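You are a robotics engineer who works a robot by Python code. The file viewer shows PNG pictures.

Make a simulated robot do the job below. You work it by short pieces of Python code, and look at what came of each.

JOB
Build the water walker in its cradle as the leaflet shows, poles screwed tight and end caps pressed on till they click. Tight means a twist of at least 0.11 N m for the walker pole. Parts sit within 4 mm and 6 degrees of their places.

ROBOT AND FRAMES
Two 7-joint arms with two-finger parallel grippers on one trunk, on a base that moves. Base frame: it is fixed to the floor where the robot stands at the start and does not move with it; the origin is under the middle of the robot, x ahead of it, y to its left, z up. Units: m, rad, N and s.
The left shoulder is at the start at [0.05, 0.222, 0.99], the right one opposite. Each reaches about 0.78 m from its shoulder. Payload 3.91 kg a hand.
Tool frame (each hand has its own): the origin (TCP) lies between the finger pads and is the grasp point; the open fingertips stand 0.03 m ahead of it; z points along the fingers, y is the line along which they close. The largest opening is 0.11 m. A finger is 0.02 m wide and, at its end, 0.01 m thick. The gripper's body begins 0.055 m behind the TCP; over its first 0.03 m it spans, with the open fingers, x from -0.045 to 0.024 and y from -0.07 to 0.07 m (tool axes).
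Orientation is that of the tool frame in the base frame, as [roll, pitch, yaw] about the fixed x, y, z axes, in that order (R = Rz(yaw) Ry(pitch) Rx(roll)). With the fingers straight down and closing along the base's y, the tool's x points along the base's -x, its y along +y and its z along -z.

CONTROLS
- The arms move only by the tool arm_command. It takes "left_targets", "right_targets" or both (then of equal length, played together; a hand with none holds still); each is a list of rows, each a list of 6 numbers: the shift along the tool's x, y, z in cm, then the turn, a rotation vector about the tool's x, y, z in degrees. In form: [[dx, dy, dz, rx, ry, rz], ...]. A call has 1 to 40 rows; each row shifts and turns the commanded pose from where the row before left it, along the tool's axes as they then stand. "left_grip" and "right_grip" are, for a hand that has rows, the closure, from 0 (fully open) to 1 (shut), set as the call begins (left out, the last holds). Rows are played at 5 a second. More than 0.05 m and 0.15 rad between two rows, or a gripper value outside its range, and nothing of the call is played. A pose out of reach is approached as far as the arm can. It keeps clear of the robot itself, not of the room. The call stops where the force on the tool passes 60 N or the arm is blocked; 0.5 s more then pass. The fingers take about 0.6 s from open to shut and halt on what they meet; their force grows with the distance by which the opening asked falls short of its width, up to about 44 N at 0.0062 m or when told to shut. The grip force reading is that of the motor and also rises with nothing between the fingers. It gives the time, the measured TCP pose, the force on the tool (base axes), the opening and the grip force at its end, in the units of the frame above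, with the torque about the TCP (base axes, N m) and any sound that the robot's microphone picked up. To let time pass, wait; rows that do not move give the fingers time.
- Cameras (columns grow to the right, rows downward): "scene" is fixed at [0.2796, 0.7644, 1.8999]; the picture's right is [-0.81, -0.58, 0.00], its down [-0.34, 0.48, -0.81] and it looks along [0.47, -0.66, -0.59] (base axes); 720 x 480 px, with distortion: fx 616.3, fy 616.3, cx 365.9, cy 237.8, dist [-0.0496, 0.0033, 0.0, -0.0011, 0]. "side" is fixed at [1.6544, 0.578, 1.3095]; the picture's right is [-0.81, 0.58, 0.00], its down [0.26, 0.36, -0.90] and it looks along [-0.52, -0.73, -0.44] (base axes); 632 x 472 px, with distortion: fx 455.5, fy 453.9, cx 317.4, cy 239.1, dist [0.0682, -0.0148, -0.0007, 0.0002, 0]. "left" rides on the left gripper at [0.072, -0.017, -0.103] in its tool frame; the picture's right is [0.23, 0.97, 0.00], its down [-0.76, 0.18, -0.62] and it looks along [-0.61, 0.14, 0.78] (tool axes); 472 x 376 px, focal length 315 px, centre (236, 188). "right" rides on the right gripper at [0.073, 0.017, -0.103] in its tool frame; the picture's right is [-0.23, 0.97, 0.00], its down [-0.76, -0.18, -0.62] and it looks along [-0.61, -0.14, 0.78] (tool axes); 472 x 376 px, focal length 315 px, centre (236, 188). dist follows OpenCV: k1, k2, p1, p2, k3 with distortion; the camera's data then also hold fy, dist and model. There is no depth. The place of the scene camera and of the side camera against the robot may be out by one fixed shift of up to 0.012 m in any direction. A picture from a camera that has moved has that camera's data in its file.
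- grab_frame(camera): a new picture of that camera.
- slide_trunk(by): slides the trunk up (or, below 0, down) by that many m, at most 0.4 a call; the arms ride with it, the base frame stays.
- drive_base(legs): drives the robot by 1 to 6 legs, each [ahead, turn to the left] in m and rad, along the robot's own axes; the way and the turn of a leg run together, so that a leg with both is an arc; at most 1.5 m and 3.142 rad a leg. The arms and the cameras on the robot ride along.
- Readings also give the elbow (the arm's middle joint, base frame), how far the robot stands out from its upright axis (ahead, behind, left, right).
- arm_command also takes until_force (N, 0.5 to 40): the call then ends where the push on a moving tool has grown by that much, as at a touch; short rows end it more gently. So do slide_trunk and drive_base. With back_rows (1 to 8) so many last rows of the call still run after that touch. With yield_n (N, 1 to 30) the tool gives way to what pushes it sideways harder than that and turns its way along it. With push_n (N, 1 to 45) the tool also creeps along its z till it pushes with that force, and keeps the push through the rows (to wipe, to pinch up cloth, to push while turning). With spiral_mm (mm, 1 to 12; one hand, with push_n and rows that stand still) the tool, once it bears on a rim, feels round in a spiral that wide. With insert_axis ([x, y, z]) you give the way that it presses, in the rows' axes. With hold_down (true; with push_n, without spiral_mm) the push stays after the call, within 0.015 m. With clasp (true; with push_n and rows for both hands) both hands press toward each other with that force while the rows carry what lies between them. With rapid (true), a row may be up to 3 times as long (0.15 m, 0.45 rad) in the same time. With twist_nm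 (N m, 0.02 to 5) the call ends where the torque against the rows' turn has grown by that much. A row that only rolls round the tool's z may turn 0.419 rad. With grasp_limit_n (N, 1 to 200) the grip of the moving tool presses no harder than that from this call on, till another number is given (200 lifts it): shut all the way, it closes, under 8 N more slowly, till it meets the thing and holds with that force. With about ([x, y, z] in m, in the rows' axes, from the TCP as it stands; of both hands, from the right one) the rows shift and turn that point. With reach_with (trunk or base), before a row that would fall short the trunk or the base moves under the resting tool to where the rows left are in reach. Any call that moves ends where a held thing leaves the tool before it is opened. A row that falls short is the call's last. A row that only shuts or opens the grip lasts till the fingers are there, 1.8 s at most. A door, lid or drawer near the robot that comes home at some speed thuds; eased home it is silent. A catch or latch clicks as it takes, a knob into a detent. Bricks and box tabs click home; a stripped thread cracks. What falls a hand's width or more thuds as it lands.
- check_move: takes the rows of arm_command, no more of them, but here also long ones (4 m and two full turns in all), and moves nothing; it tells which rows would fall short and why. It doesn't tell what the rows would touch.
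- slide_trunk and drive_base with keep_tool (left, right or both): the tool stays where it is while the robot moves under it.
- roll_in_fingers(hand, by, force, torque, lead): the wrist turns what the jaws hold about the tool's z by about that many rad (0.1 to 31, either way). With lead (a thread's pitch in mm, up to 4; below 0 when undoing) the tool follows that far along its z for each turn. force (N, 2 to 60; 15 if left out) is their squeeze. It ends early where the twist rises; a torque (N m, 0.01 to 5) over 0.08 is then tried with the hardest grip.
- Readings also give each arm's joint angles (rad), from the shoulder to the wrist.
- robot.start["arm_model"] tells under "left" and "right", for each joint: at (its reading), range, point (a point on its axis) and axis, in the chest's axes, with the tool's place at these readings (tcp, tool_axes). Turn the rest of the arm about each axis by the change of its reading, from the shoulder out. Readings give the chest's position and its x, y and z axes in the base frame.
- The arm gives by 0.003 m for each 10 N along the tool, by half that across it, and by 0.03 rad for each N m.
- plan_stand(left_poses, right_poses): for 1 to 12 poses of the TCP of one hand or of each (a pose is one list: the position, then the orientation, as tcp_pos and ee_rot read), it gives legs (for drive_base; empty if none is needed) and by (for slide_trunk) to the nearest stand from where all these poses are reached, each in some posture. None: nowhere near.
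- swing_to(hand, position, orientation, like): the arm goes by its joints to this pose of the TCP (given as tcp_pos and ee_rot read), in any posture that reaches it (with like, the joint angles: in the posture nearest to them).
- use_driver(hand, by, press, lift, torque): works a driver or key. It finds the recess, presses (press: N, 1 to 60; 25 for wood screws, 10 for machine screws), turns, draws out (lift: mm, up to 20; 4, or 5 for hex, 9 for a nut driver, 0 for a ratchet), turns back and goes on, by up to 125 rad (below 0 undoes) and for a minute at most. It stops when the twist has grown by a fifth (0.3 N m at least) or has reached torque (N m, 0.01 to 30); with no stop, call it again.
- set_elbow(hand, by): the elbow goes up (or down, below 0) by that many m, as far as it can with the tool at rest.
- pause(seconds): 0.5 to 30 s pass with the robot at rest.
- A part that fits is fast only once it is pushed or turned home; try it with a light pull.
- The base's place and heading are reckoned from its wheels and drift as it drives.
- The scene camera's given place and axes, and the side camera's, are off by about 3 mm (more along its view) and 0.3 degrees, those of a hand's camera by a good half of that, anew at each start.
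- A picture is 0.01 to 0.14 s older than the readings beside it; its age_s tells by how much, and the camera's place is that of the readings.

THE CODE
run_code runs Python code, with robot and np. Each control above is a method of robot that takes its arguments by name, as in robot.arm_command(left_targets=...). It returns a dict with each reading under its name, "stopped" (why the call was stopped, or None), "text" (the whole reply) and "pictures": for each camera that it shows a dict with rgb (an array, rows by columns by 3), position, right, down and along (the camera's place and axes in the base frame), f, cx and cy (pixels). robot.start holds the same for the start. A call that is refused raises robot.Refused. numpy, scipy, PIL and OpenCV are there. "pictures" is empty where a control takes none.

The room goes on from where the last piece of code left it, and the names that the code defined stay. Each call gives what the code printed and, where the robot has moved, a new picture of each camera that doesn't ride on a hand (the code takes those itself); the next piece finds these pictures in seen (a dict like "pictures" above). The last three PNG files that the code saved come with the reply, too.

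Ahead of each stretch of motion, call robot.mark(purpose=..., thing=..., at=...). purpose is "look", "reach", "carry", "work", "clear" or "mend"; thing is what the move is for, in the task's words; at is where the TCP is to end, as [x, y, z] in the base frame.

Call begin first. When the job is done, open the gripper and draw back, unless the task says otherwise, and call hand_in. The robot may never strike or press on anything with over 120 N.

Request:
begin()

```text
The code runs in /workdir/runs/start0.
t: 0.0
left_tcp_pos: [0.4035, -0.0195, 0.9854]
left_ee_rot: [-3.141, 0.0, -3.141]
left_contact_force: [-0.4, 0.3, -0.1]
left_moment: [-0.01, -0.04, 0.01]
left_grip_width: 0.11
left_grasp_force: 0.1
left_joint angles: [1.747, 0.098, -1.162, 1.442, 1.705, -2.011, 1.41]
left_elbow: [0.3401, 0.2336, 1.0502]
right_tcp_pos: [0.2835, -0.2869, 1.0352]
right_ee_rot: [3.141, 0.001, 3.14]
right_contact_force: [0.8, -0.8, 0.1]
right_moment: [0.0, 0.04, 0.01]
right_grip_width: 0.11
right_grasp_force: 0.1
right_joint angles: [-0.038, 2.122, 0.663, 2.047, -0.789, 1.77, -2.377]
right_elbow: [0.07, -0.4703, 1.1576]
trunk travel left (down, up): [-0.232, 0.25]
robot x, y, heading: [0.002, 0.0019, 0.001]
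stands out: [0.448, 0.293, 0.298, 0.543]
chest position: [0.0003, -0.0006, 0.9905]
chest axes: [[1.0, 0.0, 0.0], [0.0, 1.0, 0.0], [0.0, 0.0, 1.0]]
at 0 s; pictures: scene, side
```

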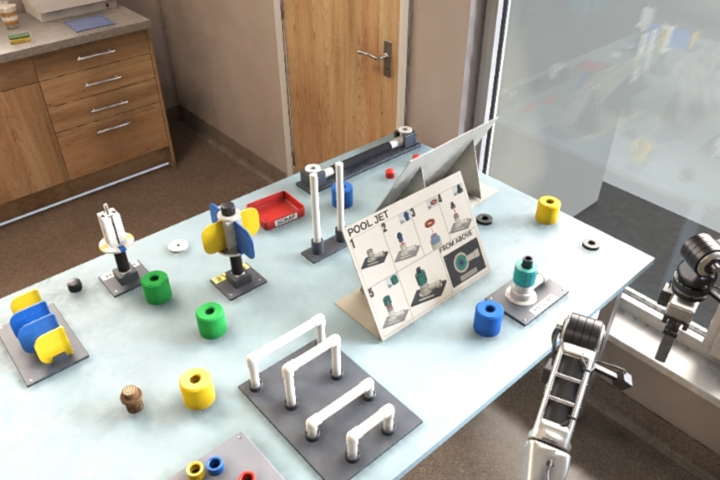

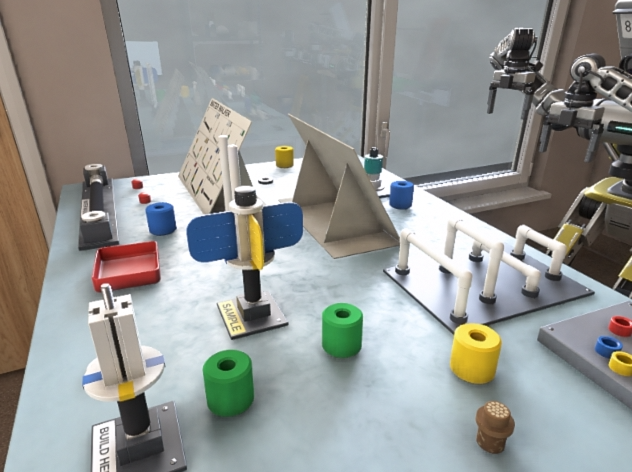

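```python
from PIL import Image
import cv2, json
print({k:(v if k not in('pictures','text') else '...') for k,v in robot.start.items()})
P={}
for c in ['scene','side','left','right']:
    r=robot.grab_frame(camera=c)
    P[c]=r['pictures'][c]
    print(c,{k:v for k,v in P[c].items() if k!='rgb'})
def up(p,name,box=None,s=2):
    im=Image.fromarray(p['rgb'] if isinstance(p,dict) else p)
    if box: im=im.crop(box)
    im=im.resize((int(im.width*s),int(im.height*s)),Image.LANCZOS); im.save(name)
up(P['scene'],'a.png',s=2)
up(P['side'],'b.png',s=2)
Image.fromarray(np.hstack([P['left']['rgb'],P['right']['rgb']])).save('c.png')
```

```text
{'stopped': None, 'text': '...', 't': 0.0, 'left_tcp_pos': [0.4035, -0.0195, 0.9854], 'left_ee_rot': [-3.141, 0.0, -3.141], 'left_contact_force': [-0.4, 0.3, -0.1], 'left_moment': [-0.01, -0.04, 0.01], 'left_grip_width': 0.11, 'left_grasp_force': 0.1, 'left_joint angles': [1.747, 0.098, -1.162, 1.442, 1.705, -2.011, 1.41], 'left_elbow': [0.3401, 0.2336, 1.0502], 'right_tcp_pos': [0.2835, -0.2869, 1.0352], 'right_ee_rot': [3.141, 0.001, 3.14], 'right_contact_force': [0.8, -0.8, 0.1], 'right_moment': [0.0, 0.04, 0.01], 'right_grip_width': 0.11, 'right_grasp_force': 0.1, 'right_joint angles': [-0.038, 2.122, 0.663, 2.047, -0.789, 1.77, -2.377], 'right_elbow': [0.07, -0.4703, 1.1576], 'trunk travel left (down, up)': [-0.232, 0.25], 'robot x, y, heading': [0.002, 0.0019, 0.001], 'stands out': [0.448, 0.293, 0.298, 0.543], 'chest position': [0.0003, -0.0006, 0.9905], 'chest axes': [[1.0, 0.0, 0.0], [0.0, 1.0, 0.0], [0.0, 0.0, 1.0]], 'pictures': '...', 'arm_model': {'left': {'at': [1.74777, 0.09774, -1.16309, 1.44112, 1.70519, -2.0101, 1.41023], 'range': [[-1.15192, 2.96706], [-0.40143, 2.56563], [-2.56563, 2.56563], [0.03491, 2.51327], [-2.86234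, 2.86234], [-2.00713, 2.00713], [-3.00197, 3.00197]], 'point': [[0.05, 0.1578, 0.0], [0.05, 0.2222, 0.0], [0.1375, 0.2309, 0.0156], [0.3419, 0.233, 0.0603], [0.3747, 0.1549, 0.1019], [0.403, -0.02, 0.1852], [0.403, -0.02, 0.1302]], 'axis': [[0.0, -1.0, 0.0], [-0.176, 0.0, 0.9844], [-0.9797, -0.0975, -0.1752], [0.1996, -0.3946, -0.8969], [-0.1449, 0.8934, -0.4253], [-0.9871, -0.1601, 0.0001], [0.0001, 0.0, 1.0]], 'slides': [False, False, False, False, False, False, False], 'tcp': [0.403, -0.02, -0.0048], 'tool_axes': [[-1.0, -0.0002, 0.0001], [-0.0002, 1.0, 0.0], [-0.0001, 0.0, -1.0]]}, 'right': {'at': [-0.03857, 2.12197, 0.66235, 2.04779, -0.78819, 1.76941, -2.37731], 'range': [[-1.15192, 2.96706], [-0.40143, 2.56563], [-2.56563, 2.56563], [0.03491, 2.51327], [-2.86234, 2.86234], [-2.00713, 2.00713], [-3.00197, 3.00197]], 'point': [[0.05, -0.1578, 0.0], [0.05, -0.2222, 0.0], [0.0518, -0.2983, 0.0467], [0.0722, -0.4693, 0.1656], [0.1453, -0.4191, 0.1977], [0.284, -0.2864, 0.2364], [0.2841, -0.2864, 0.1814]], 'axis': [[0.0, -1.0, 0.0], [-0.9993, 0.0, 0.0386], [0.0202, -0.8519, 0.5233], [-0.5886, 0.4129, 0.695], [0.7086, 0.6773, 0.1978], [-0.6909, 0.7229, -0.0001], [0.0004, 0.0002, -1.0]], 'slides': [False, False, False, False, False, False, False], 'tcp': [0.2841, -0.2864, 0.0464], 'tool_axes': [[-1.0, 0.0016, -0.0004], [0.0016, 1.0, 0.0002], [0.0004, 0.0002, -1.0]]}}}
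scene {'position': array([0.2796, 0.7644, 1.8999]), 'right': array([-0.8133, -0.5819,  0.    ]), 'down': array([-0.3438,  0.4805, -0.8068]), 'along': array([ 0.4695, -0.6561, -0.5909]), 'f': 616.3, 'cx': 365.9, 'cy': 237.8, 'fy': 616.3, 'dist': array([-0.0496,  0.0033,  0.    , -0.0011,  0.    ]), 'model': 'radial', 'age_s': 0.042}
side {'position': array([1.6544, 0.578 , 1.3095]), 'right': array([-0.8116,  0.5842,  0.    ]), 'down': array([ 0.257,  0.357, -0.898]), 'along': array([-0.5246, -0.7289, -0.4399]), 'f': 455.5, 'cx': 317.4, 'cy': 239.1, 'fy': 453.9, 'dist': array([ 0.0682, -0.0148, -0.0007,  0.0002,  0.    ]), 'model': 'radial', 'age_s': 0.037}
left {'position': array([ 0.3299, -0.0371,  1.0887]), 'right': array([-2.269e-01,  9.739e-01,  2.000e-04]), 'down': array([0.7614, 0.1772, 0.6237]), 'along': array([ 0.6073,  0.1416, -0.7817]), 'f': 314.8, 'cx': 236.0, 'cy': 188.0, 'age_s': 0.018}
right {'position': array([ 0.2124, -0.2696,  1.1393]), 'right': array([ 2.291e-01,  9.734e-01, -4.000e-04]), 'down': array([ 0.7611, -0.1789,  0.6236]), 'along': array([ 0.6069, -0.1433, -0.7818]), 'f': 314.8, 'cx': 236.0, 'cy': 188.0, 'age_s': 0.019}
at 0 s; pictures: a.png, b.png, c.png
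```

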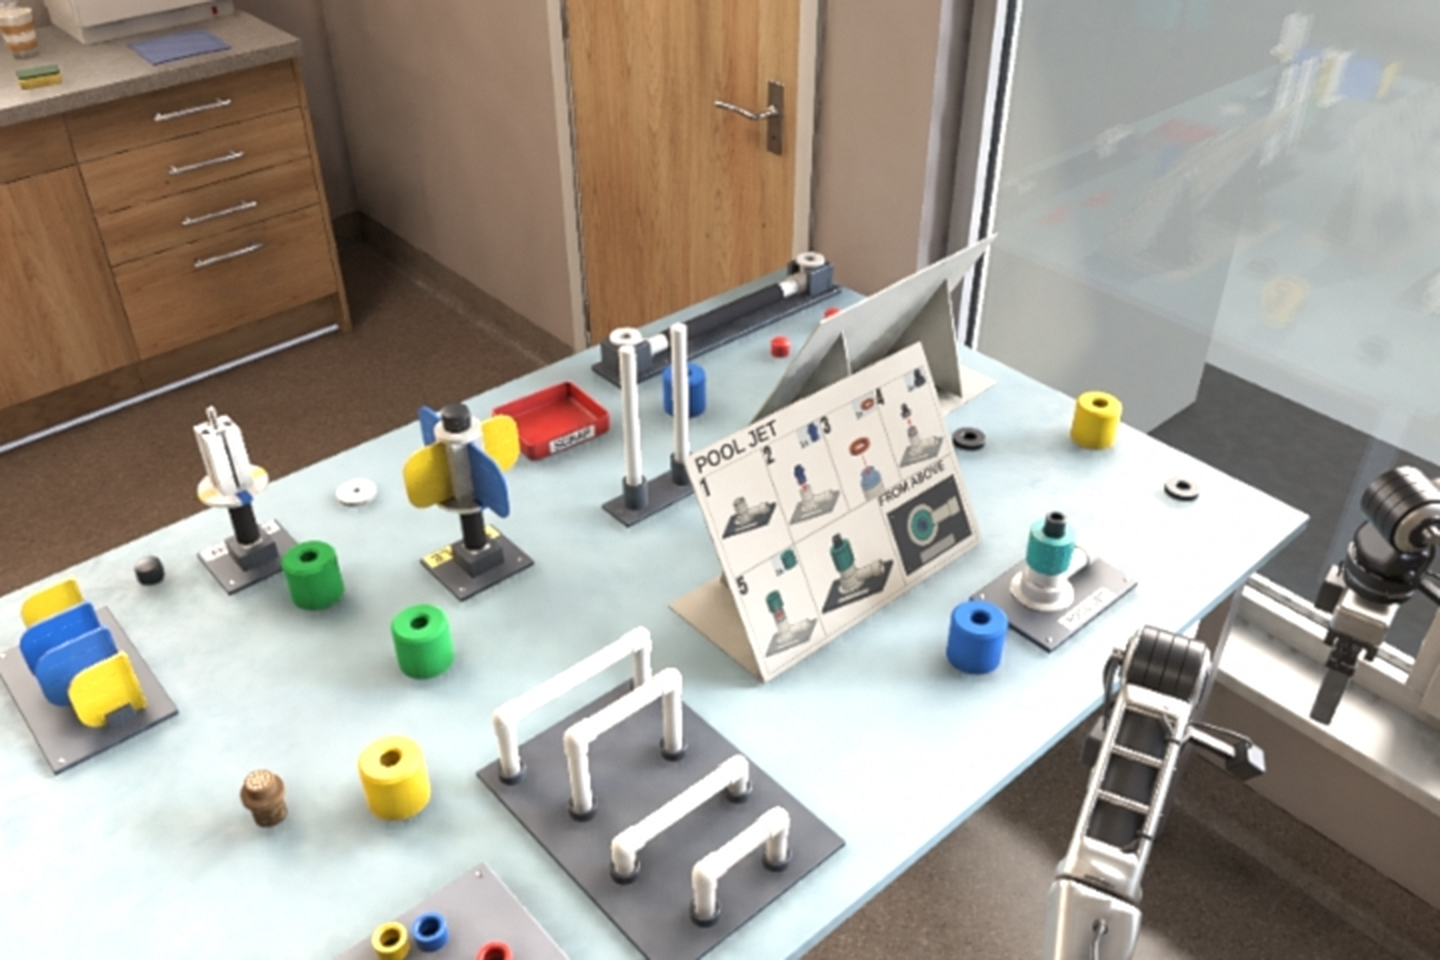

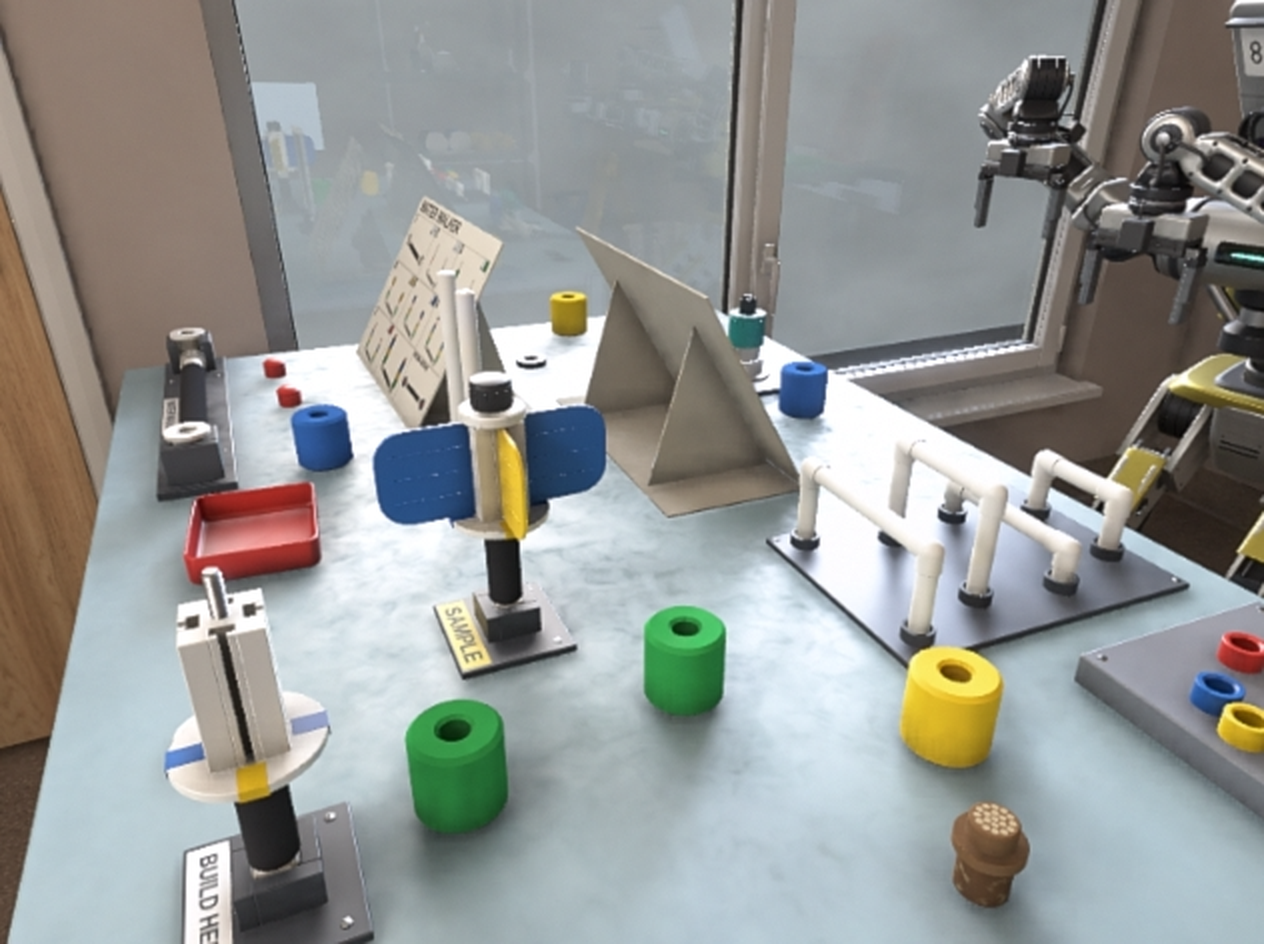

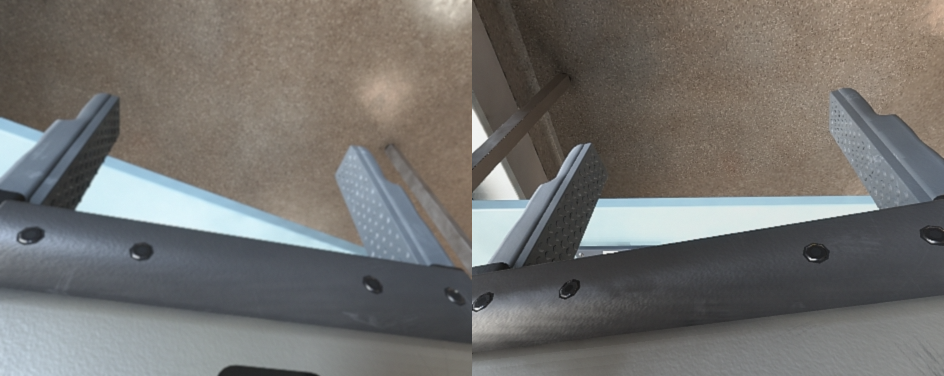

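```python
from scipy.spatial.transform import Rotation as Rot
np.set_printoptions(precision=4,suppress=True,linewidth=150)
def Kd(p):
    K=np.array([[p['f'],0,p['cx']],[0,p.get('fy',p['f']),p['cy']],[0,0,1.]])
    return K,np.array(p.get('dist',np.zeros(5)),float)
def Rc(p): return np.array([p['right'],p['down'],p['along']],float)
def ray(p,uv):
    K,d=Kd(p)
    xy=cv2.undistortPoints(np.array([[uv]],float),K,d)[0,0]
    v=Rc(p).T@np.array([xy[0],xy[1],1]); return np.array(p['position'],float),v/np.linalg.norm(v)
def proj(p,X):
    K,d=Kd(p); X=np.atleast_2d(np.array(X,float))
    Xc=(X-np.array(p['position']))@Rc(p).T
    return cv2.projectPoints(Xc,np.zeros(3),np.zeros(3),K,d)[0][:,0]
def onz(p,uv,z):
    o,v=ray(p,uv); return o+v*(z-o[2])/v[2]
def tri(*obs):
    A=np.zeros((3,3));b=np.zeros(3);rs=[]
    for p,uv in obs:
        o,v=ray(p,uv);M=np.eye(3)-np.outer(v,v);A+=M;b+=M@o;rs.append((o,M))
    X=np.linalg.solve(A,b)
    return X,[round(float(np.linalg.norm(M@(X-o))),4) for o,M in rs]
from PIL import ImageDraw
def zoom(p,name,box,s=6,step=10,pts=None):
    im=Image.fromarray(p['rgb'] if isinstance(p,dict) else p).crop(box)
    im=im.resize((int(im.width*s),int(im.height*s)),Image.BICUBIC)
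    d=ImageDraw.Draw(im)
    for u in range((box[0]//step+1)*step,box[2],step):
        x=(u-box[0]+.5)*s; d.line([x,0,x,8],fill=(255,0,255)); d.text((x+2,8),str(u),fill=(255,0,255))
    for v in range((box[1]//step+1)*step,box[3],step):
        y=(v-box[1]+.5)*s; d.line([0,y,8,y],fill=(255,0,255)); d.text((10,y-5),str(v),fill=(255,0,255))
    if pts is not None:
        for u,v in pts:
            x=(u-box[0]+.5)*s;y=(v-box[1]+.5)*s; d.ellipse([x-1.5,y-1.5,x+1.5,y+1.5],fill=(255,0,0))
    im.save(name)
def avg(c,n=8):
    ps=[robot.grab_frame(camera=c)['pictures'][c] for i in range(n)]
    p=dict(ps[-1]); p['rgb']=np.mean([q['rgb'] for q in ps],0).round().astype(np.uint8); return p
S0=avg('scene');D0=avg('side')
print(np.abs(S0['rgb'].astype(int)-P['scene']['rgb']).mean())
zoom(S0,'a.png',(280,110,450,275),7)
zoom(D0,'b.png',(60,85,290,260),6)
zoom(D0,'c.png',(170,90,260,220),9)
for n,a,b in [('sock near',(312.5,168),(93,215.5)),('sock far',(405,129.5),(94,167)),('blue top',(342,186),(160,206)),('yellow far',(549,201),(284.5,148)),('green1',(155,278),(227.5,364.5)),('green2',(209.5,311),(342.5,313.5)),('yellow near',(195.5,378.5),(476.5,335.5)),('blue near',(489,308.5),(402,184)),('pole1',(314,174),(233,145.5)),('pole2',(339.5,163),(223.5,136)),('cap1',(390,171),(144.5,196)),('cap2',(416,156),(137,182))]:
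    print(n,tri((S0,a),(D0,b)))
```

```text
0.6114014274691358
sock near (array([ 1.4886, -0.614 ,  0.8553]), [0.0015, 0.0015])
sock far (array([ 1.3916, -1.044 ,  0.8548]), [0.0012, 0.0012])
blue top (array([ 1.3345, -0.577 ,  0.8572]), [0.0013, 0.0013])
yellow far (array([ 0.7547, -0.8864,  0.8571]), [0.0001, 0.0001])
green1 (array([1.458 , 0.0779, 0.8532]), [0.0031, 0.0031])
green2 (array([1.2451, 0.0807, 0.8547]), [0.0017, 0.0017])
yellow near (array([1.1096, 0.2487, 0.8541]), [0.0016, 0.0016])
blue near (array([ 0.6874, -0.3315,  0.8556]), [0.0001, 0.0001])
pole1 (array([ 1.2307, -0.3247,  1.0571]), [0.0014, 0.0014])
pole2 (array([ 1.2113, -0.412 ,  1.0577]), [0.0011, 0.0011])
cap1 (array([ 1.3087, -0.8197,  0.8061]), [0.0026, 0.0026])
cap2 (array([ 1.2891, -0.9616,  0.8084]), [0.0033, 0.0033])
at 0 s; pictures: a.png, b.png, c.png
```

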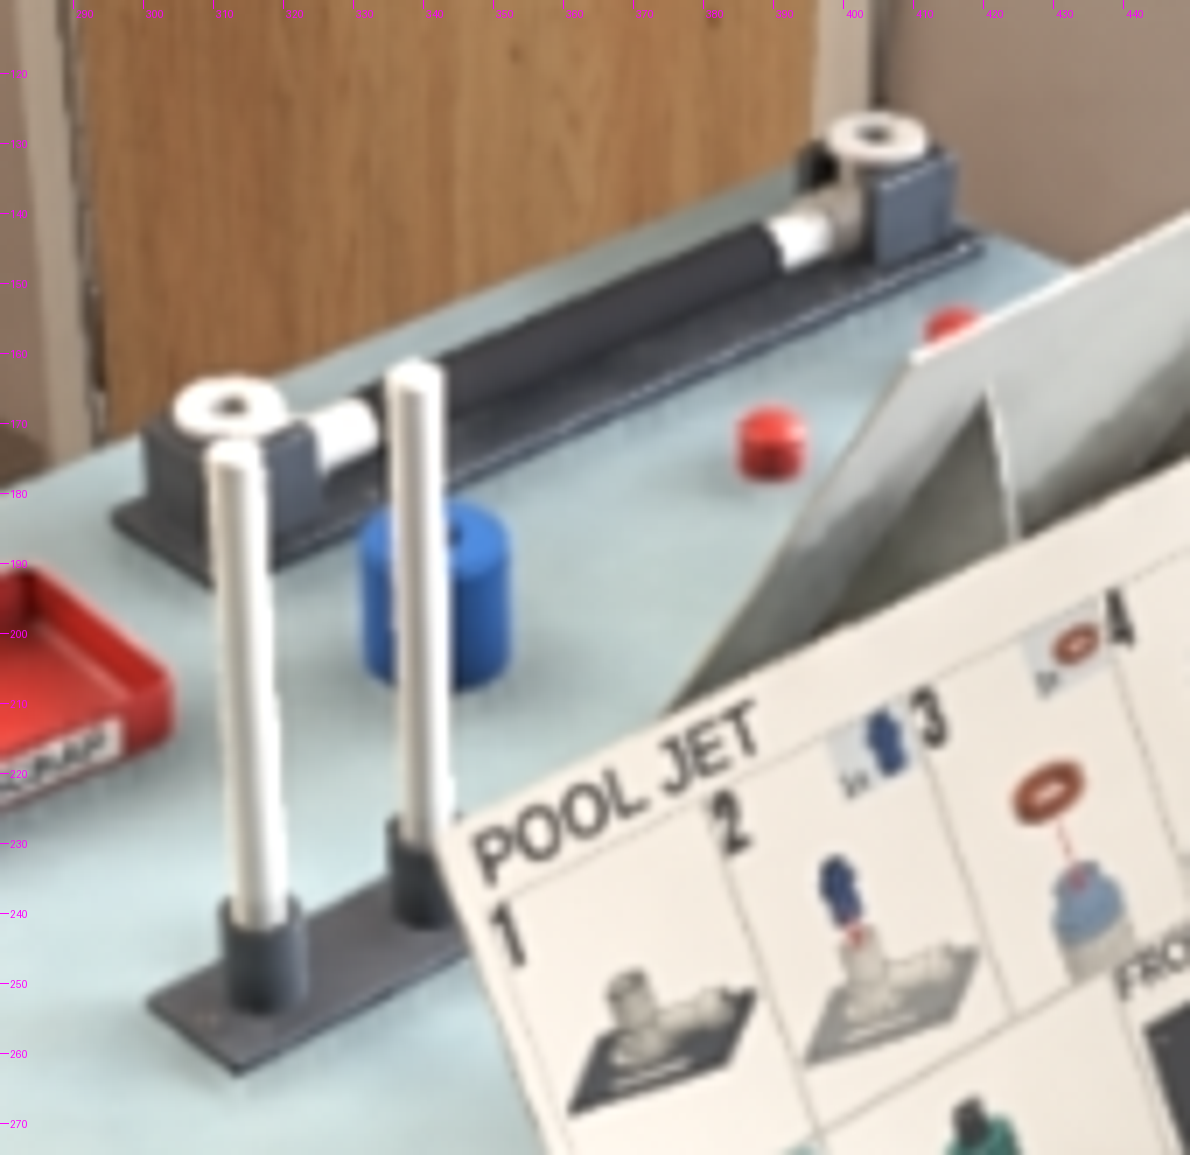

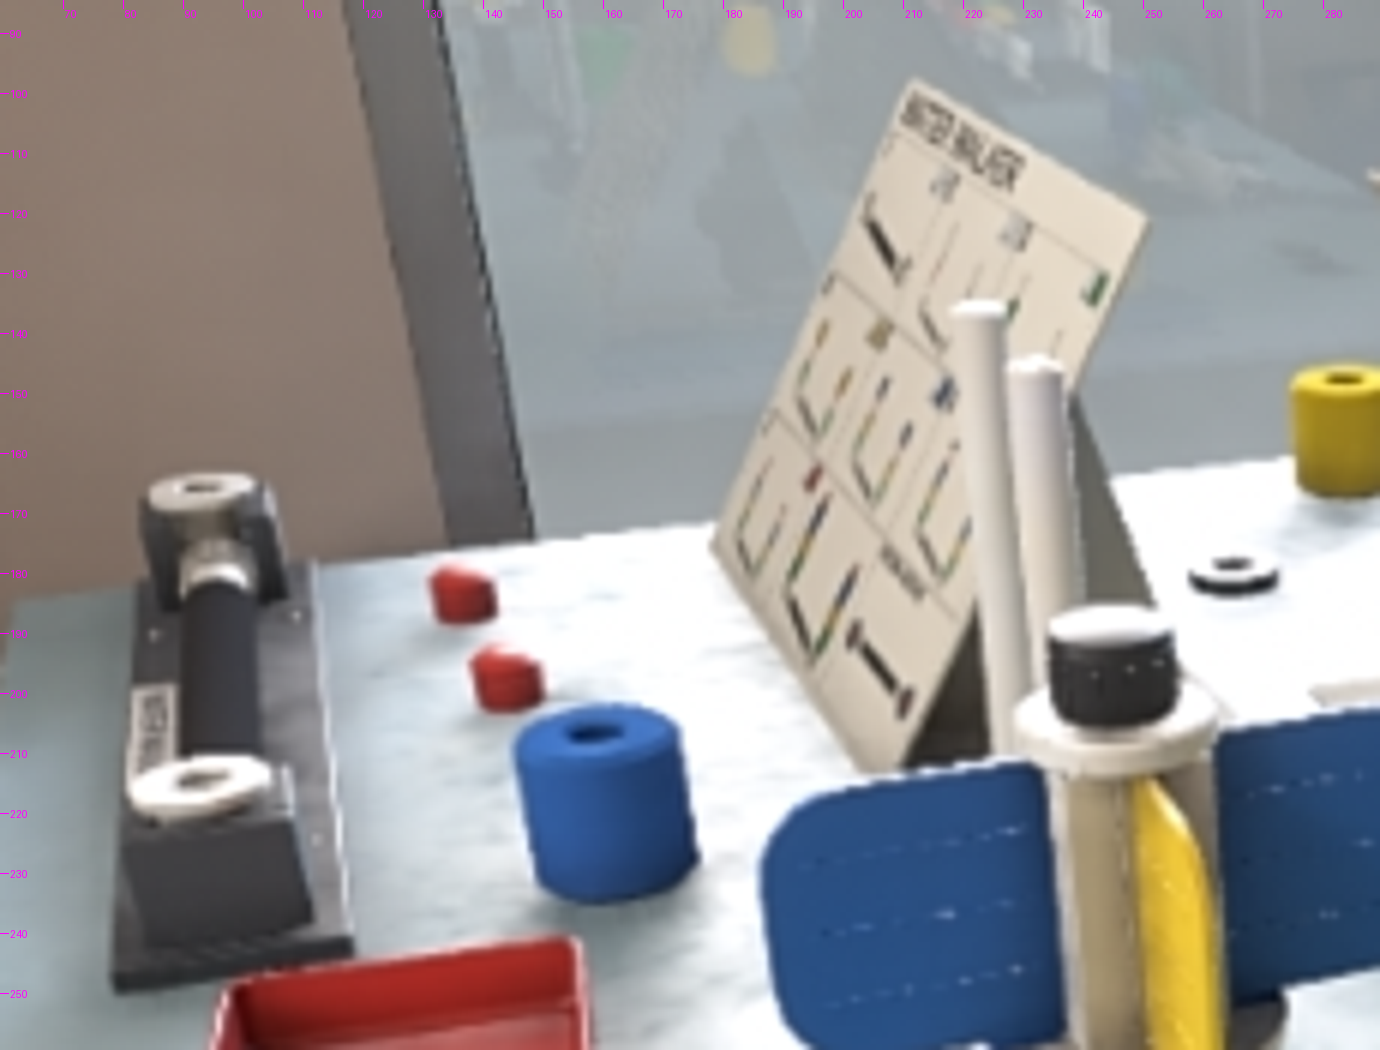

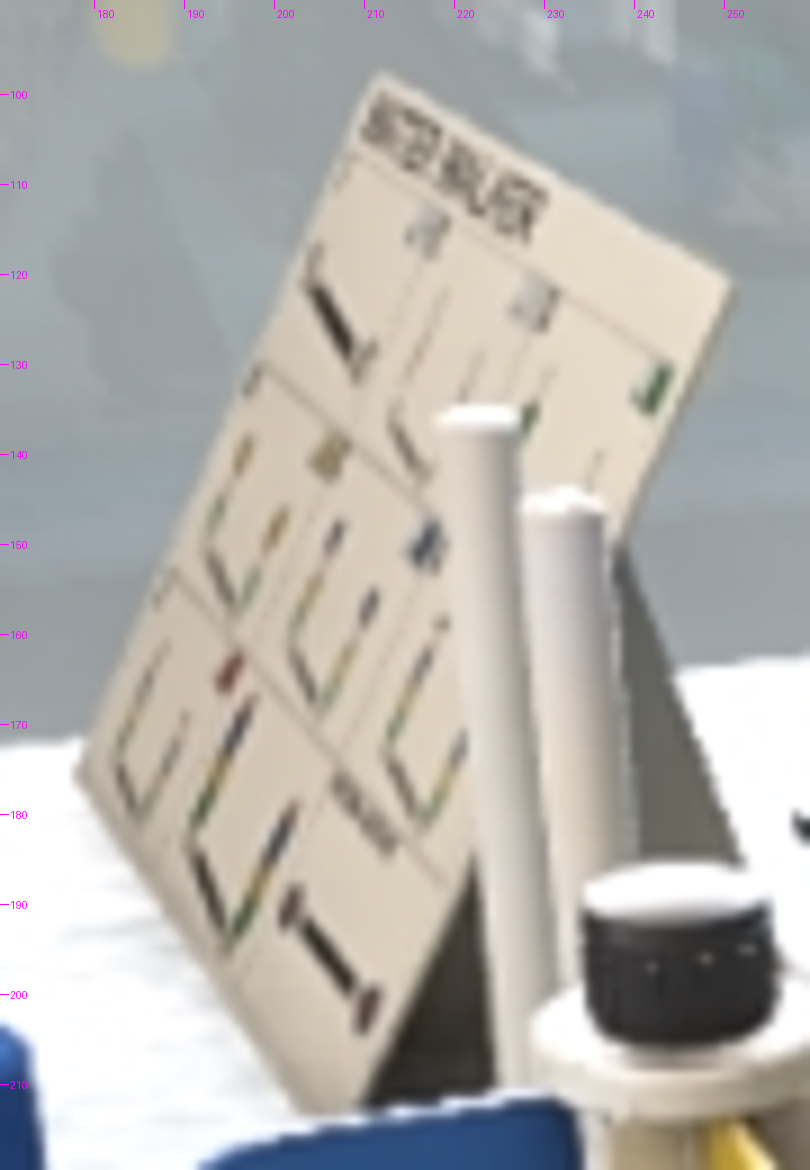

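```python
print(tri((S0,(294.5,184)),(D0,(78,249.5))), tri((S0,(309.5,193.5)),(D0,(118,243))))
ZT=0.79
for n,p,uv in [('near-right corner',S0,(654,258.5)),('near edge',S0,(400,474)),('far edge',S0,(0,298)),('far edge2',S0,(280,179)),('far corner side',D0,(62.5,185)),('far edge side',D0,(6,470)),('near edge side',D0,(610,290)),('right edge',S0,(430,147)),('washer1',S0,(484.5,218)),('washer2',S0,(591,243))]:
    print(n,onz(p,uv,ZT))
for n,p,uv in [('cab corner',S0,(175,166)),('cab left',S0,(0,226)),('room corner',S0,(180,118)),('door left',S0,(288,177)),('door side',D0,(0,373)),('door side2',D0,(24,370))]:
    print(n,onz(p,uv,0))
print('leg R',onz(P['right'],(95,78),0),'leg L',onz(P['left'],(388,146),0))
def topview(p,z,x0,x1,y0,y1,res):
    xs=np.arange(x1,x0,-res); ys=np.arange(y1,y0,-res)
    X,Y=np.meshgrid(xs,ys,indexing='ij')
    W=np.stack([X.ravel(),Y.ravel(),np.full(X.size,z)],1)
    Xc=(W-p['position'])@Rc(p).T
    K,d=Kd(p); x=Xc[:,0]/Xc[:,2]; y=Xc[:,1]/Xc[:,2]; r2=x*x+y*y
    f=1+d[0]*r2+d[1]*r2*r2
    u=K[0,0]*(x*f+2*d[2]*x*y+d[3]*(r2+2*x*x))+K[0,2]; v=K[1,1]*(y*f+d[2]*(r2+2*y*y)+2*d[3]*x*y)+K[1,2]
    bad=(Xc[:,2]<=0)|(r2>1.5); u[bad]=-9; v[bad]=-9
    return cv2.remap(p['rgb'],u.reshape(X.shape).astype(np.float32),v.reshape(X.shape).astype(np.float32),cv2.INTER_CUBIC)
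def gridded(img,x0,x1,y0,y1,res,step):
    im=Image.fromarray(img); d=ImageDraw.Draw(im)
    for x in np.arange(np.ceil(x0/step)*step,x1,step):
        r=(x1-x)/res; d.line([0,r,im.width,r],fill=(255,0,255)); d.text((2,r),'%.2f'%x,fill=(255,0,255))
    for y in np.arange(np.ceil(y0/step)*step,y1,step):
        c=(y1-y)/res; d.line([c,0,c,im.height],fill=(255,0,255)); d.text((c+2,2),'%.2f'%y,fill=(255,0,255))
    return im
a=(0.2,2.0,-1.4,1.0,0.002)
gridded(topview(S0,ZT,*a),*a,0.2).save('a.png')
a=(-0.5,4.5,-2.5,2.0,0.005)
gridded(topview(S0,0,*a),*a,0.5).save('b.png')
zoom(S0,'c.png',(450,180,660,350),6)
```

```text
(array([ 1.5428, -0.577 ,  0.7912]), [0.0015, 0.0015]) (array([ 1.457 , -0.555 ,  0.7938]), [0.0025, 0.0025])
near-right corner [ 0.4102 -0.8785  0.79  ]
near edge [0.6378 0.1457 0.79  ]
far edge [1.8113 0.3389 0.79  ]
far edge2 [ 1.6097 -0.5766  0.79  ]
far corner side [ 1.4851 -1.1132  0.79  ]
far edge side [1.7346 0.0241 0.79  ]
near edge side [0.6848 0.2656 0.79  ]
right edge [ 1.304  -1.0885  0.79  ]
washer1 [ 0.9155 -0.7756  0.79  ]
washer2 [ 0.59  -0.844  0.79 ]
cab corner [ 3.1987 -1.2689  0.    ]
cab left [ 3.4727 -0.2744  0.    ]
room corner [ 3.7154 -1.7514 -0.    ]
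door left [ 2.5329 -1.5767  0.    ]
door side [ 1.837  -1.3408  0.    ]
door side2 [ 1.7605 -1.3041  0.    ]
leg R [ 0.4841 -0.8586  0.    ] leg L [0.8286 0.7034 0.    ]
at 0 s; pictures: a.png, b.png, c.png
```

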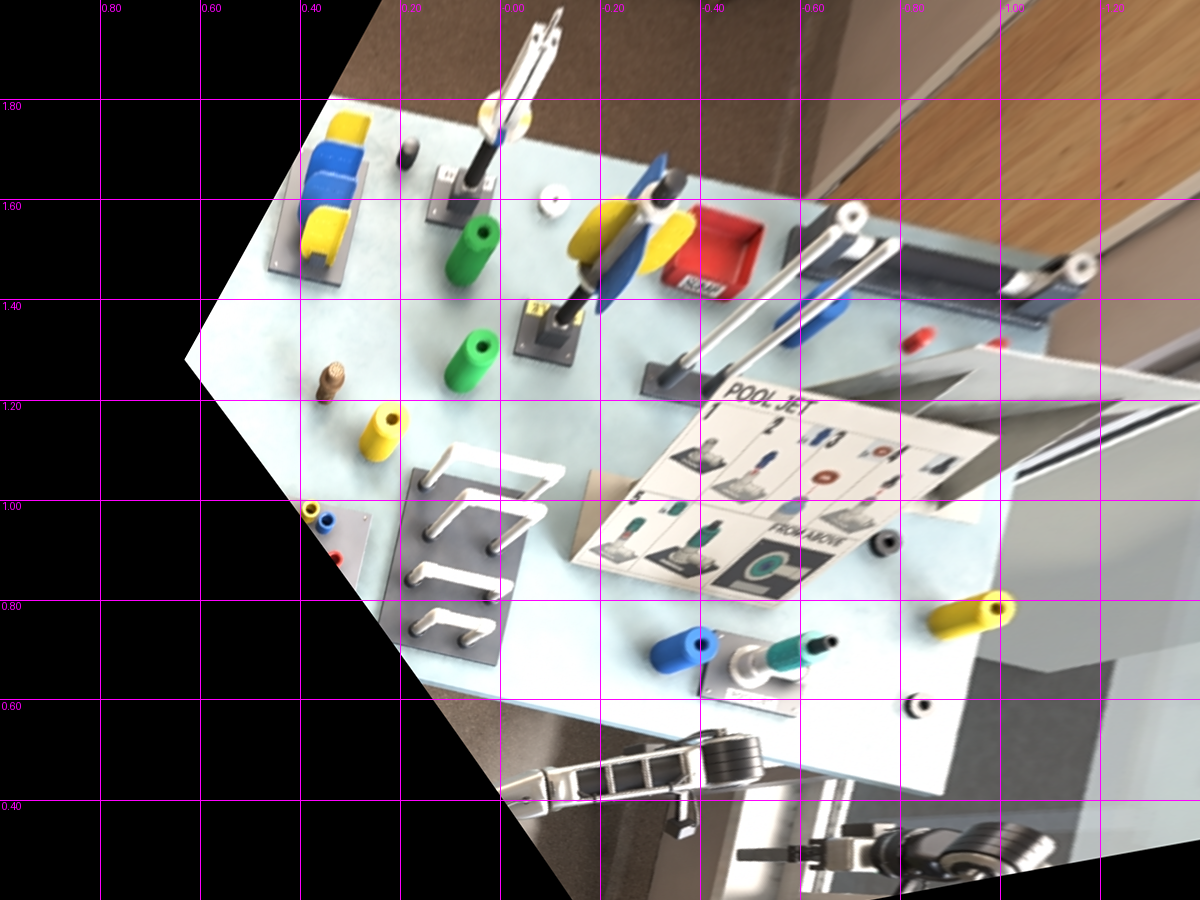

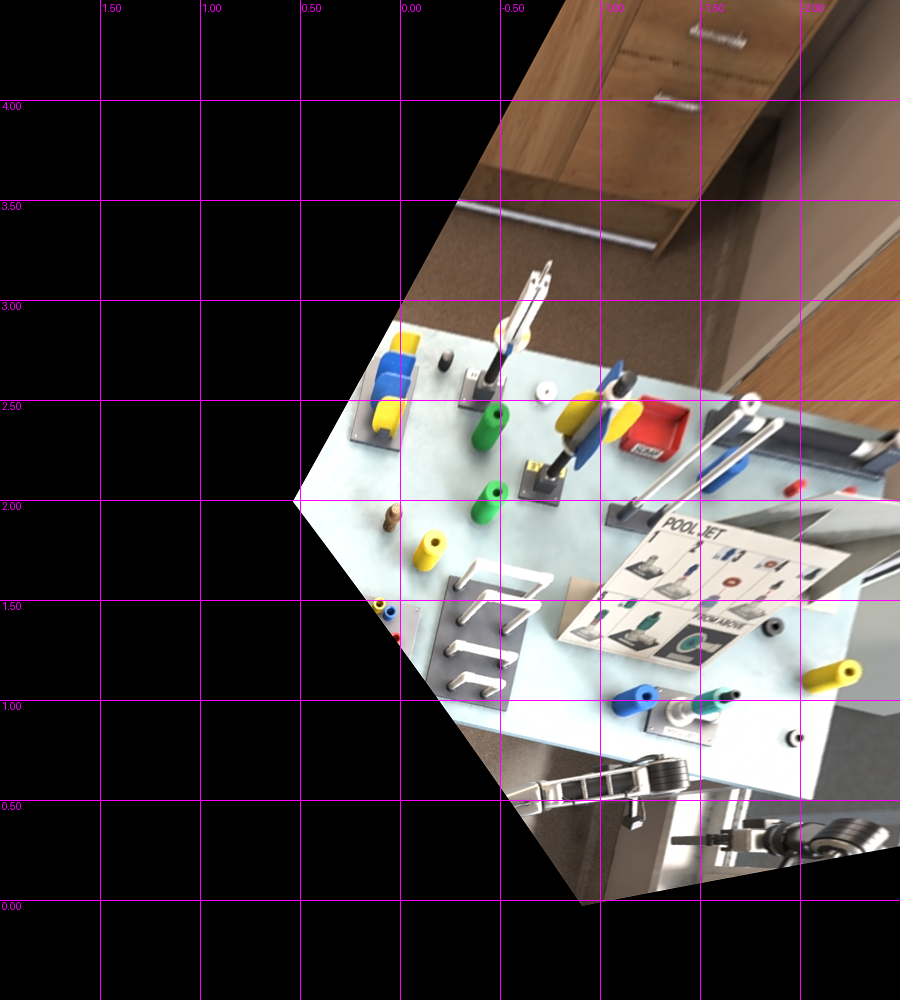

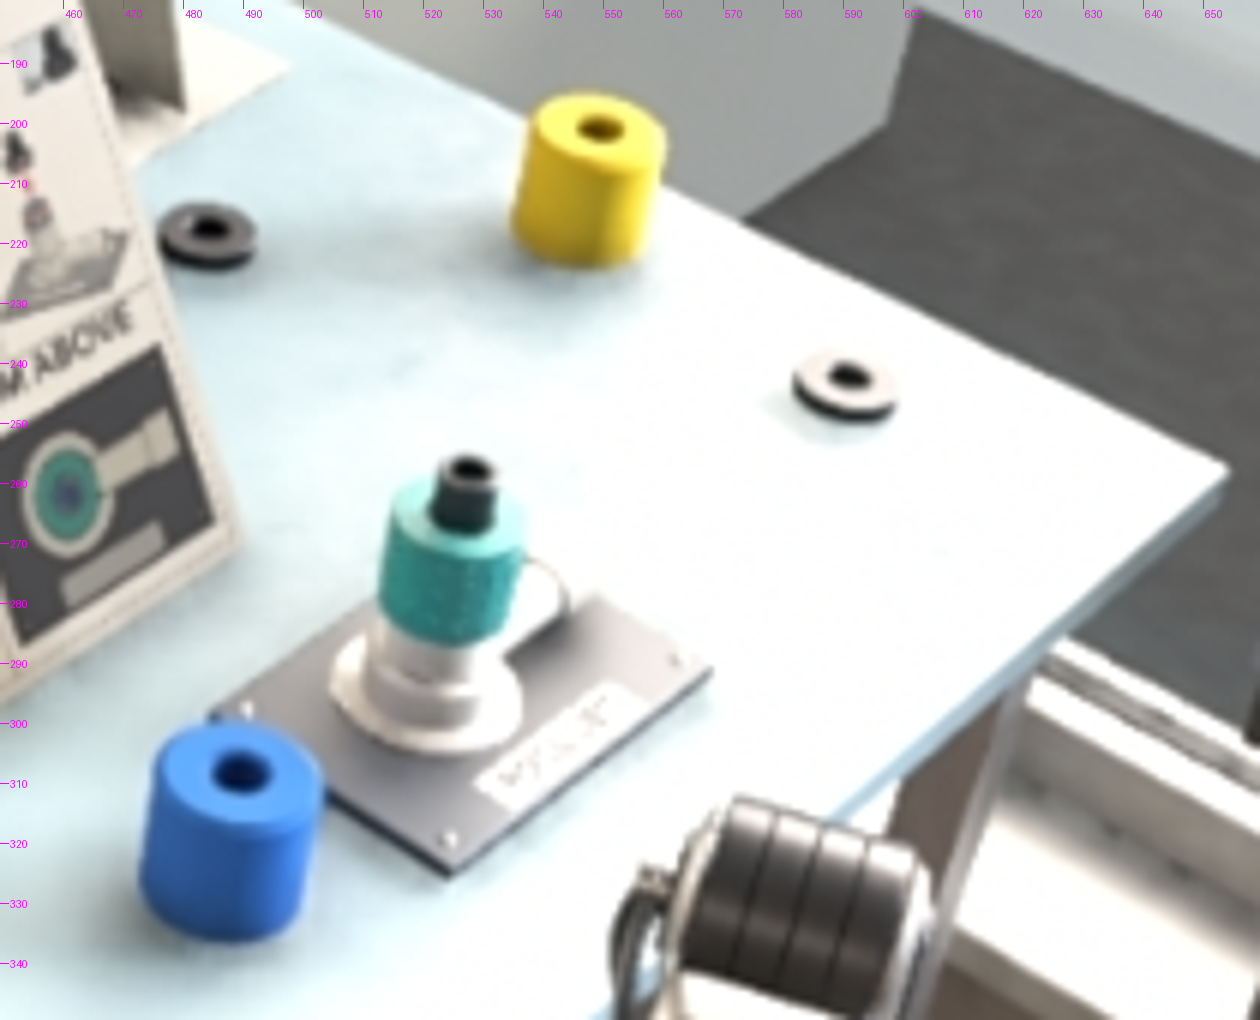

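```python
import time
zoom(D0,'a.png',(470,0,632,330),4)
TL,e=tri((S0,(498,117)),(D0,(211.5,97.5))); TR,e2=tri((S0,(410.5,160.5)),(D0,(251,121)))
print(TL,e,TR,e2)
BL=onz(D0,(177.8,175.5),ZT+0.002); print(BL)
W=np.linalg.norm(TR-TL);H=np.linalg.norm(BL-TL);print(W,H)
def rect(p,TL,TR,BL,w=1100):
    h=int(w*np.linalg.norm(BL-TL)/np.linalg.norm(TR-TL))
    u,v=np.meshgrid(np.linspace(0,1,w),np.linspace(0,1,h))
    X=TL+u.reshape(-1,1)*(TR-TL)+v.reshape(-1,1)*(BL-TL)
    Xc=(X-p['position'])@Rc(p).T
    K,d=Kd(p); x=Xc[:,0]/Xc[:,2]; y=Xc[:,1]/Xc[:,2]; r2=x*x+y*y
    f=1+d[0]*r2+d[1]*r2*r2
    uu=K[0,0]*x*f+K[0,2]; vv=K[1,1]*y*f+K[1,2]
    return cv2.remap(p['rgb'],uu.reshape(h,w).astype(np.float32),vv.reshape(h,w).astype(np.float32),cv2.INTER_CUBIC)
Image.fromarray(rect(D0,TL,TR,BL,800)).save('b.png')
print([m for m in dir(robot) if not m.startswith('_')])
```

```text
[ 0.9935 -0.9624  1.0503] [0.0019, 0.0019] [ 1.0654 -0.5495  1.0514] [0.0005, 0.0005]
[ 1.1396 -0.9926  0.792 ]
0.41917176314438004 0.2983197596314921
['Refused', 'start']
at 0 s; pictures: a.png, b.png
```

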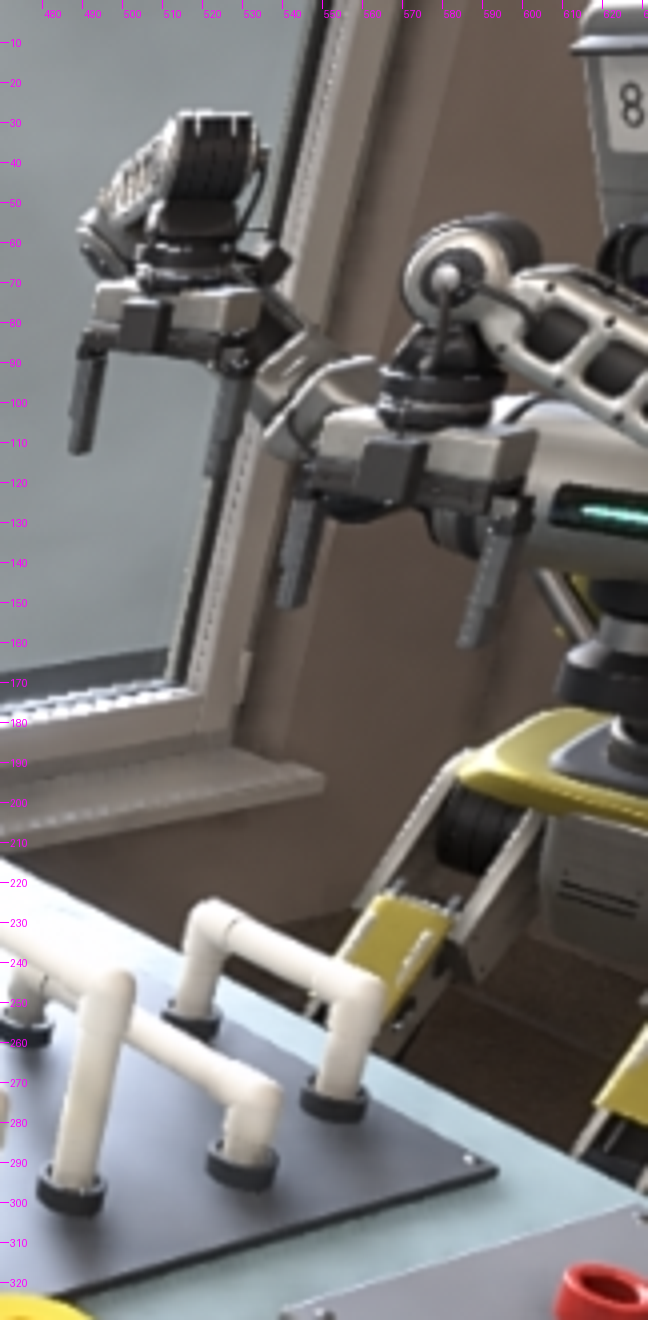

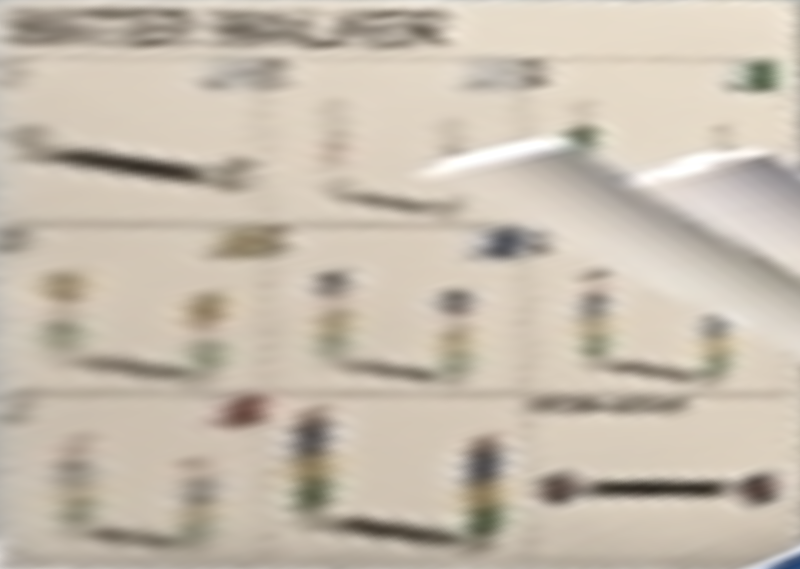

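```python
AM=robot.start['arm_model']
def fk(h,q,allp=False):
    m=AM[h]; R=np.eye(3); t=np.zeros(3); pts=[]
    for i in range(7):
        p=np.array(m['point'][i]); a=np.array(m['axis'][i]); a=a/np.linalg.norm(a)
        pts.append(R@p+t)
        Ri=cv2.Rodrigues(a*(q[i]-m['at'][i]))[0]
        t=t+R@(p-Ri@p); R=R@Ri
    T=R@np.array(m['tcp'])+t; Rt=R@np.array(m['tool_axes']).T
    return (T,Rt,pts) if allp else (T,Rt)
for h in ['left','right']:
    for q in [np.zeros(7),[0,0,0,np.pi/2,0,0,0]]:
        T,R,pts=fk(h,q,True); print(h,q,T);print(R);print(np.array(pts))
r=robot.check_move(left_targets=[[0,0,0,0,0,170]])
print(r)
r=robot.check_move(left_targets=[[0,0,0,0,0,-170]])
print(r['text'])
r=robot.check_move(left_targets=[[-30,0,0,0,0,0]])
print(r)
```

```text
left [0. 0. 0. 0. 0. 0. 0.] [ 0.0499  0.2221 -0.7756]
[[-1.      0.0001 -0.0001]
 [ 0.0001  1.     -0.0001]
 [ 0.0001 -0.0001 -1.    ]]
[[ 0.05    0.1578  0.    ]
 [ 0.05    0.2222  0.    ]
 [ 0.05    0.2222 -0.0893]
 [ 0.0699  0.2223 -0.2976]
 [ 0.0499  0.2222 -0.3898]
 [ 0.0499  0.2221 -0.5856]
 [ 0.0499  0.2221 -0.6406]]
left [0, 0, 0, 1.5707963267948966, 0, 0, 0] [ 0.5479  0.2222 -0.3176]
[[-0.0001 -0.      1.    ]
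 [-0.0001  1.      0.    ]
 [-1.     -0.0001 -0.0001]]
[[ 0.05    0.1578  0.    ]
 [ 0.05    0.2222  0.    ]
 [ 0.05    0.2222 -0.0893]
 [ 0.0699  0.2223 -0.2976]
 [ 0.1621  0.2222 -0.3176]
 [ 0.3579  0.2221 -0.3176]
 [ 0.4129  0.2222 -0.3176]]
right [0. 0. 0. 0. 0. 0. 0.] [ 0.0499 -0.2222 -0.7756]
[[-1.      0.0001  0.0001]
 [ 0.0001  1.      0.0001]
 [-0.0001  0.0001 -1.    ]]
[[ 0.05   -0.1578  0.    ]
 [ 0.05   -0.2222  0.    ]
 [ 0.05   -0.2222 -0.0893]
 [ 0.07   -0.2222 -0.2976]
 [ 0.05   -0.2222 -0.3898]
 [ 0.05   -0.2223 -0.5856]
 [ 0.05   -0.2222 -0.6406]]
right [0, 0, 0, 1.5707963267948966, 0, 0, 0] [ 0.548  -0.2223 -0.3177]
[[ 0.0001  0.      1.    ]
 [ 0.0001  1.     -0.    ]
 [-1.      0.0001  0.0001]]
[[ 0.05   -0.1578  0.    ]
 [ 0.05   -0.2222  0.    ]
 [ 0.05   -0.2222 -0.0893]
 [ 0.07   -0.2222 -0.2976]
 [ 0.1622 -0.2222 -0.3177]
 [ 0.358  -0.2223 -0.3176]
 [ 0.413  -0.2222 -0.3177]]
{'stopped': None, 'text': 'every row is in reach', 'every row is in reach': '', 'pictures': {}}
left hand would fall short: row 1 (row 1: joint 5, 7 at its end (1 is at the shoulder); short by 0.002 m and 0.75 rad; another posture of the arm reaches the last pose; with reach_with the robot looks for a place from which the rows are in reach)
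{'stopped': None, 'text': 'left hand would fall short: row 1 (row 1: the arm is stretched; short by 0.155 m and 0.0 rad; no clear posture reaches the last pose from here; it does with the base 0.2 m ahead and 0.0 to the left; with reach_with the robot looks for a place from which the rows are in reach)', 'left hand would fall short': 'row 1 (row 1: the arm is stretched; short by 0.155 m and 0.0 rad; no clear posture reaches the last pose from here; it does with the base 0.2 m ahead and 0.0 to the left; with reach_with the robot looks for a place from which the rows are in reach)', 'pictures': {}}
at 0 s; pictures: scene, side
```

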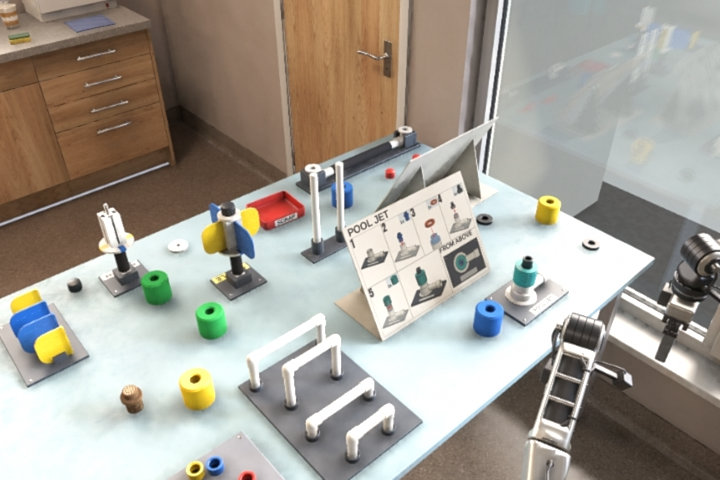

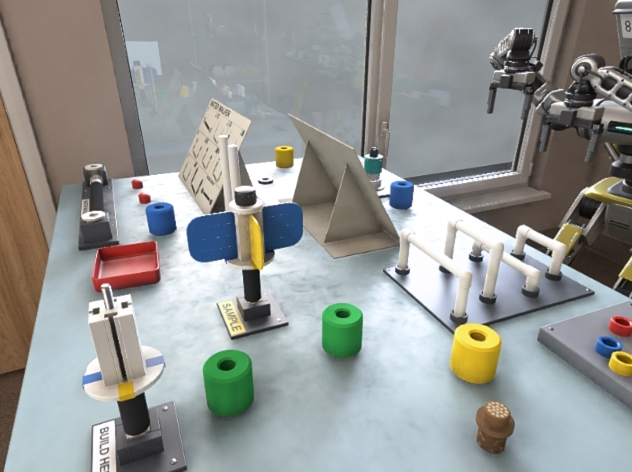

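```python
PHI=np.radians(-12.5); O=np.array([0.410,-0.8785,0])
RT=Rot.from_euler('z',PHI).as_matrix()
def w2t(X): return (np.array(X,float)-O)@RT
def t2w(X): return np.array(X,float)@RT.T+O
print(proj(D0,[[0,0,z] for z in np.arange(0.5,1.11,0.05)]))
for n,uv in [('deck front-right',(583,188)),('deck front at edge',(632,205)),('deck right back',(610,177)),('knee top',(567,224)),('knee low',(549,252)),('box bottom',(615,237)),('hip motor',(590,207))]:
    print(n,[onz(D0,uv,z).round(3) for z in (0.5,0.6,0.65,0.7,0.75)])
# finger tips for the camera shift
st=robot.start
for h in ['left','right']:
    R=Rot.from_euler('xyz',st[h+'_ee_rot']).as_matrix(); T=np.array(st[h+'_tcp_pos'])
    tips=[T+R@np.array([0,s*0.06,0.03]) for s in (1,-1)]
    print(h,proj(D0,tips),proj(S0,tips))
zoom(D0,'a.png',(440,305,540,400),10)
zoom(S0,'b.png',(165,355,235,420),12)
zoom(D0,'c.png',(540,90,632,260),7)
```

```text
[[602.2859 265.9251]
 [606.2828 253.4417]
 [610.4195 240.6028]
 [614.7039 227.3892]
 [619.1443 213.7806]
 [623.7493 199.7549]
 [628.5285 185.2886]
 [633.4915 170.3562]
 [638.6487 154.9304]
 [644.0111 138.9819]
 [649.59   122.4793]
 [655.3972 105.3889]
 [661.4451  87.6749]]
deck front-right [array([-0.756, -0.454,  0.5  ]), array([-0.459, -0.326,  0.6  ]), array([-0.31 , -0.262,  0.65 ]), array([-0.161, -0.199,  0.7  ]), array([-0.012, -0.135,  0.75 ])]
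deck front at edge [array([-0.697, -0.206,  0.5  ]), array([-0.407, -0.109,  0.6  ]), array([-0.262, -0.06 ,  0.65 ]), array([-0.116, -0.012,  0.7  ]), array([0.029, 0.036, 0.75 ])]
deck right back [array([-1.041, -0.46 ,  0.5  ]), array([-0.708, -0.331,  0.6  ]), array([-0.542, -0.267,  0.65 ]), array([-0.375, -0.203,  0.7  ]), array([-0.209, -0.139,  0.75 ])]
knee top [array([-0.256, -0.262,  0.5  ]), array([-0.02 , -0.158,  0.6  ]), array([ 0.098, -0.106,  0.65 ]), array([ 0.216, -0.055,  0.7  ]), array([ 0.334, -0.003,  0.75 ])]
knee low [array([ 0.048, -0.164,  0.5  ]), array([ 0.246, -0.073,  0.6  ]), array([ 0.345, -0.027,  0.65 ]), array([0.445, 0.019, 0.7  ]), array([0.544, 0.065, 0.75 ])]
box bottom [array([-0.281, -0.087,  0.5  ]), array([-0.042, -0.005,  0.6  ]), array([0.078, 0.036, 0.65 ]), array([0.197, 0.077, 0.7  ]), array([0.317, 0.118, 0.75 ])]
hip motor [array([-0.524, -0.303,  0.5  ]), array([-0.255, -0.194,  0.6  ]), array([-0.121, -0.14 ,  0.65 ]), array([ 0.014, -0.086,  0.7  ]), array([ 0.148, -0.031,  0.75 ])]
left [[588.9818 163.5943]
 [544.0482 153.755 ]] [[544.868  445.4691]
 [569.3652 401.5371]]
right [[524.2065 121.4721]
 [490.5735 115.665 ]] [[660.6562 363.3368]
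 [675.8864 327.7313]]
at 0 s; pictures: a.png, b.png, c.png
```

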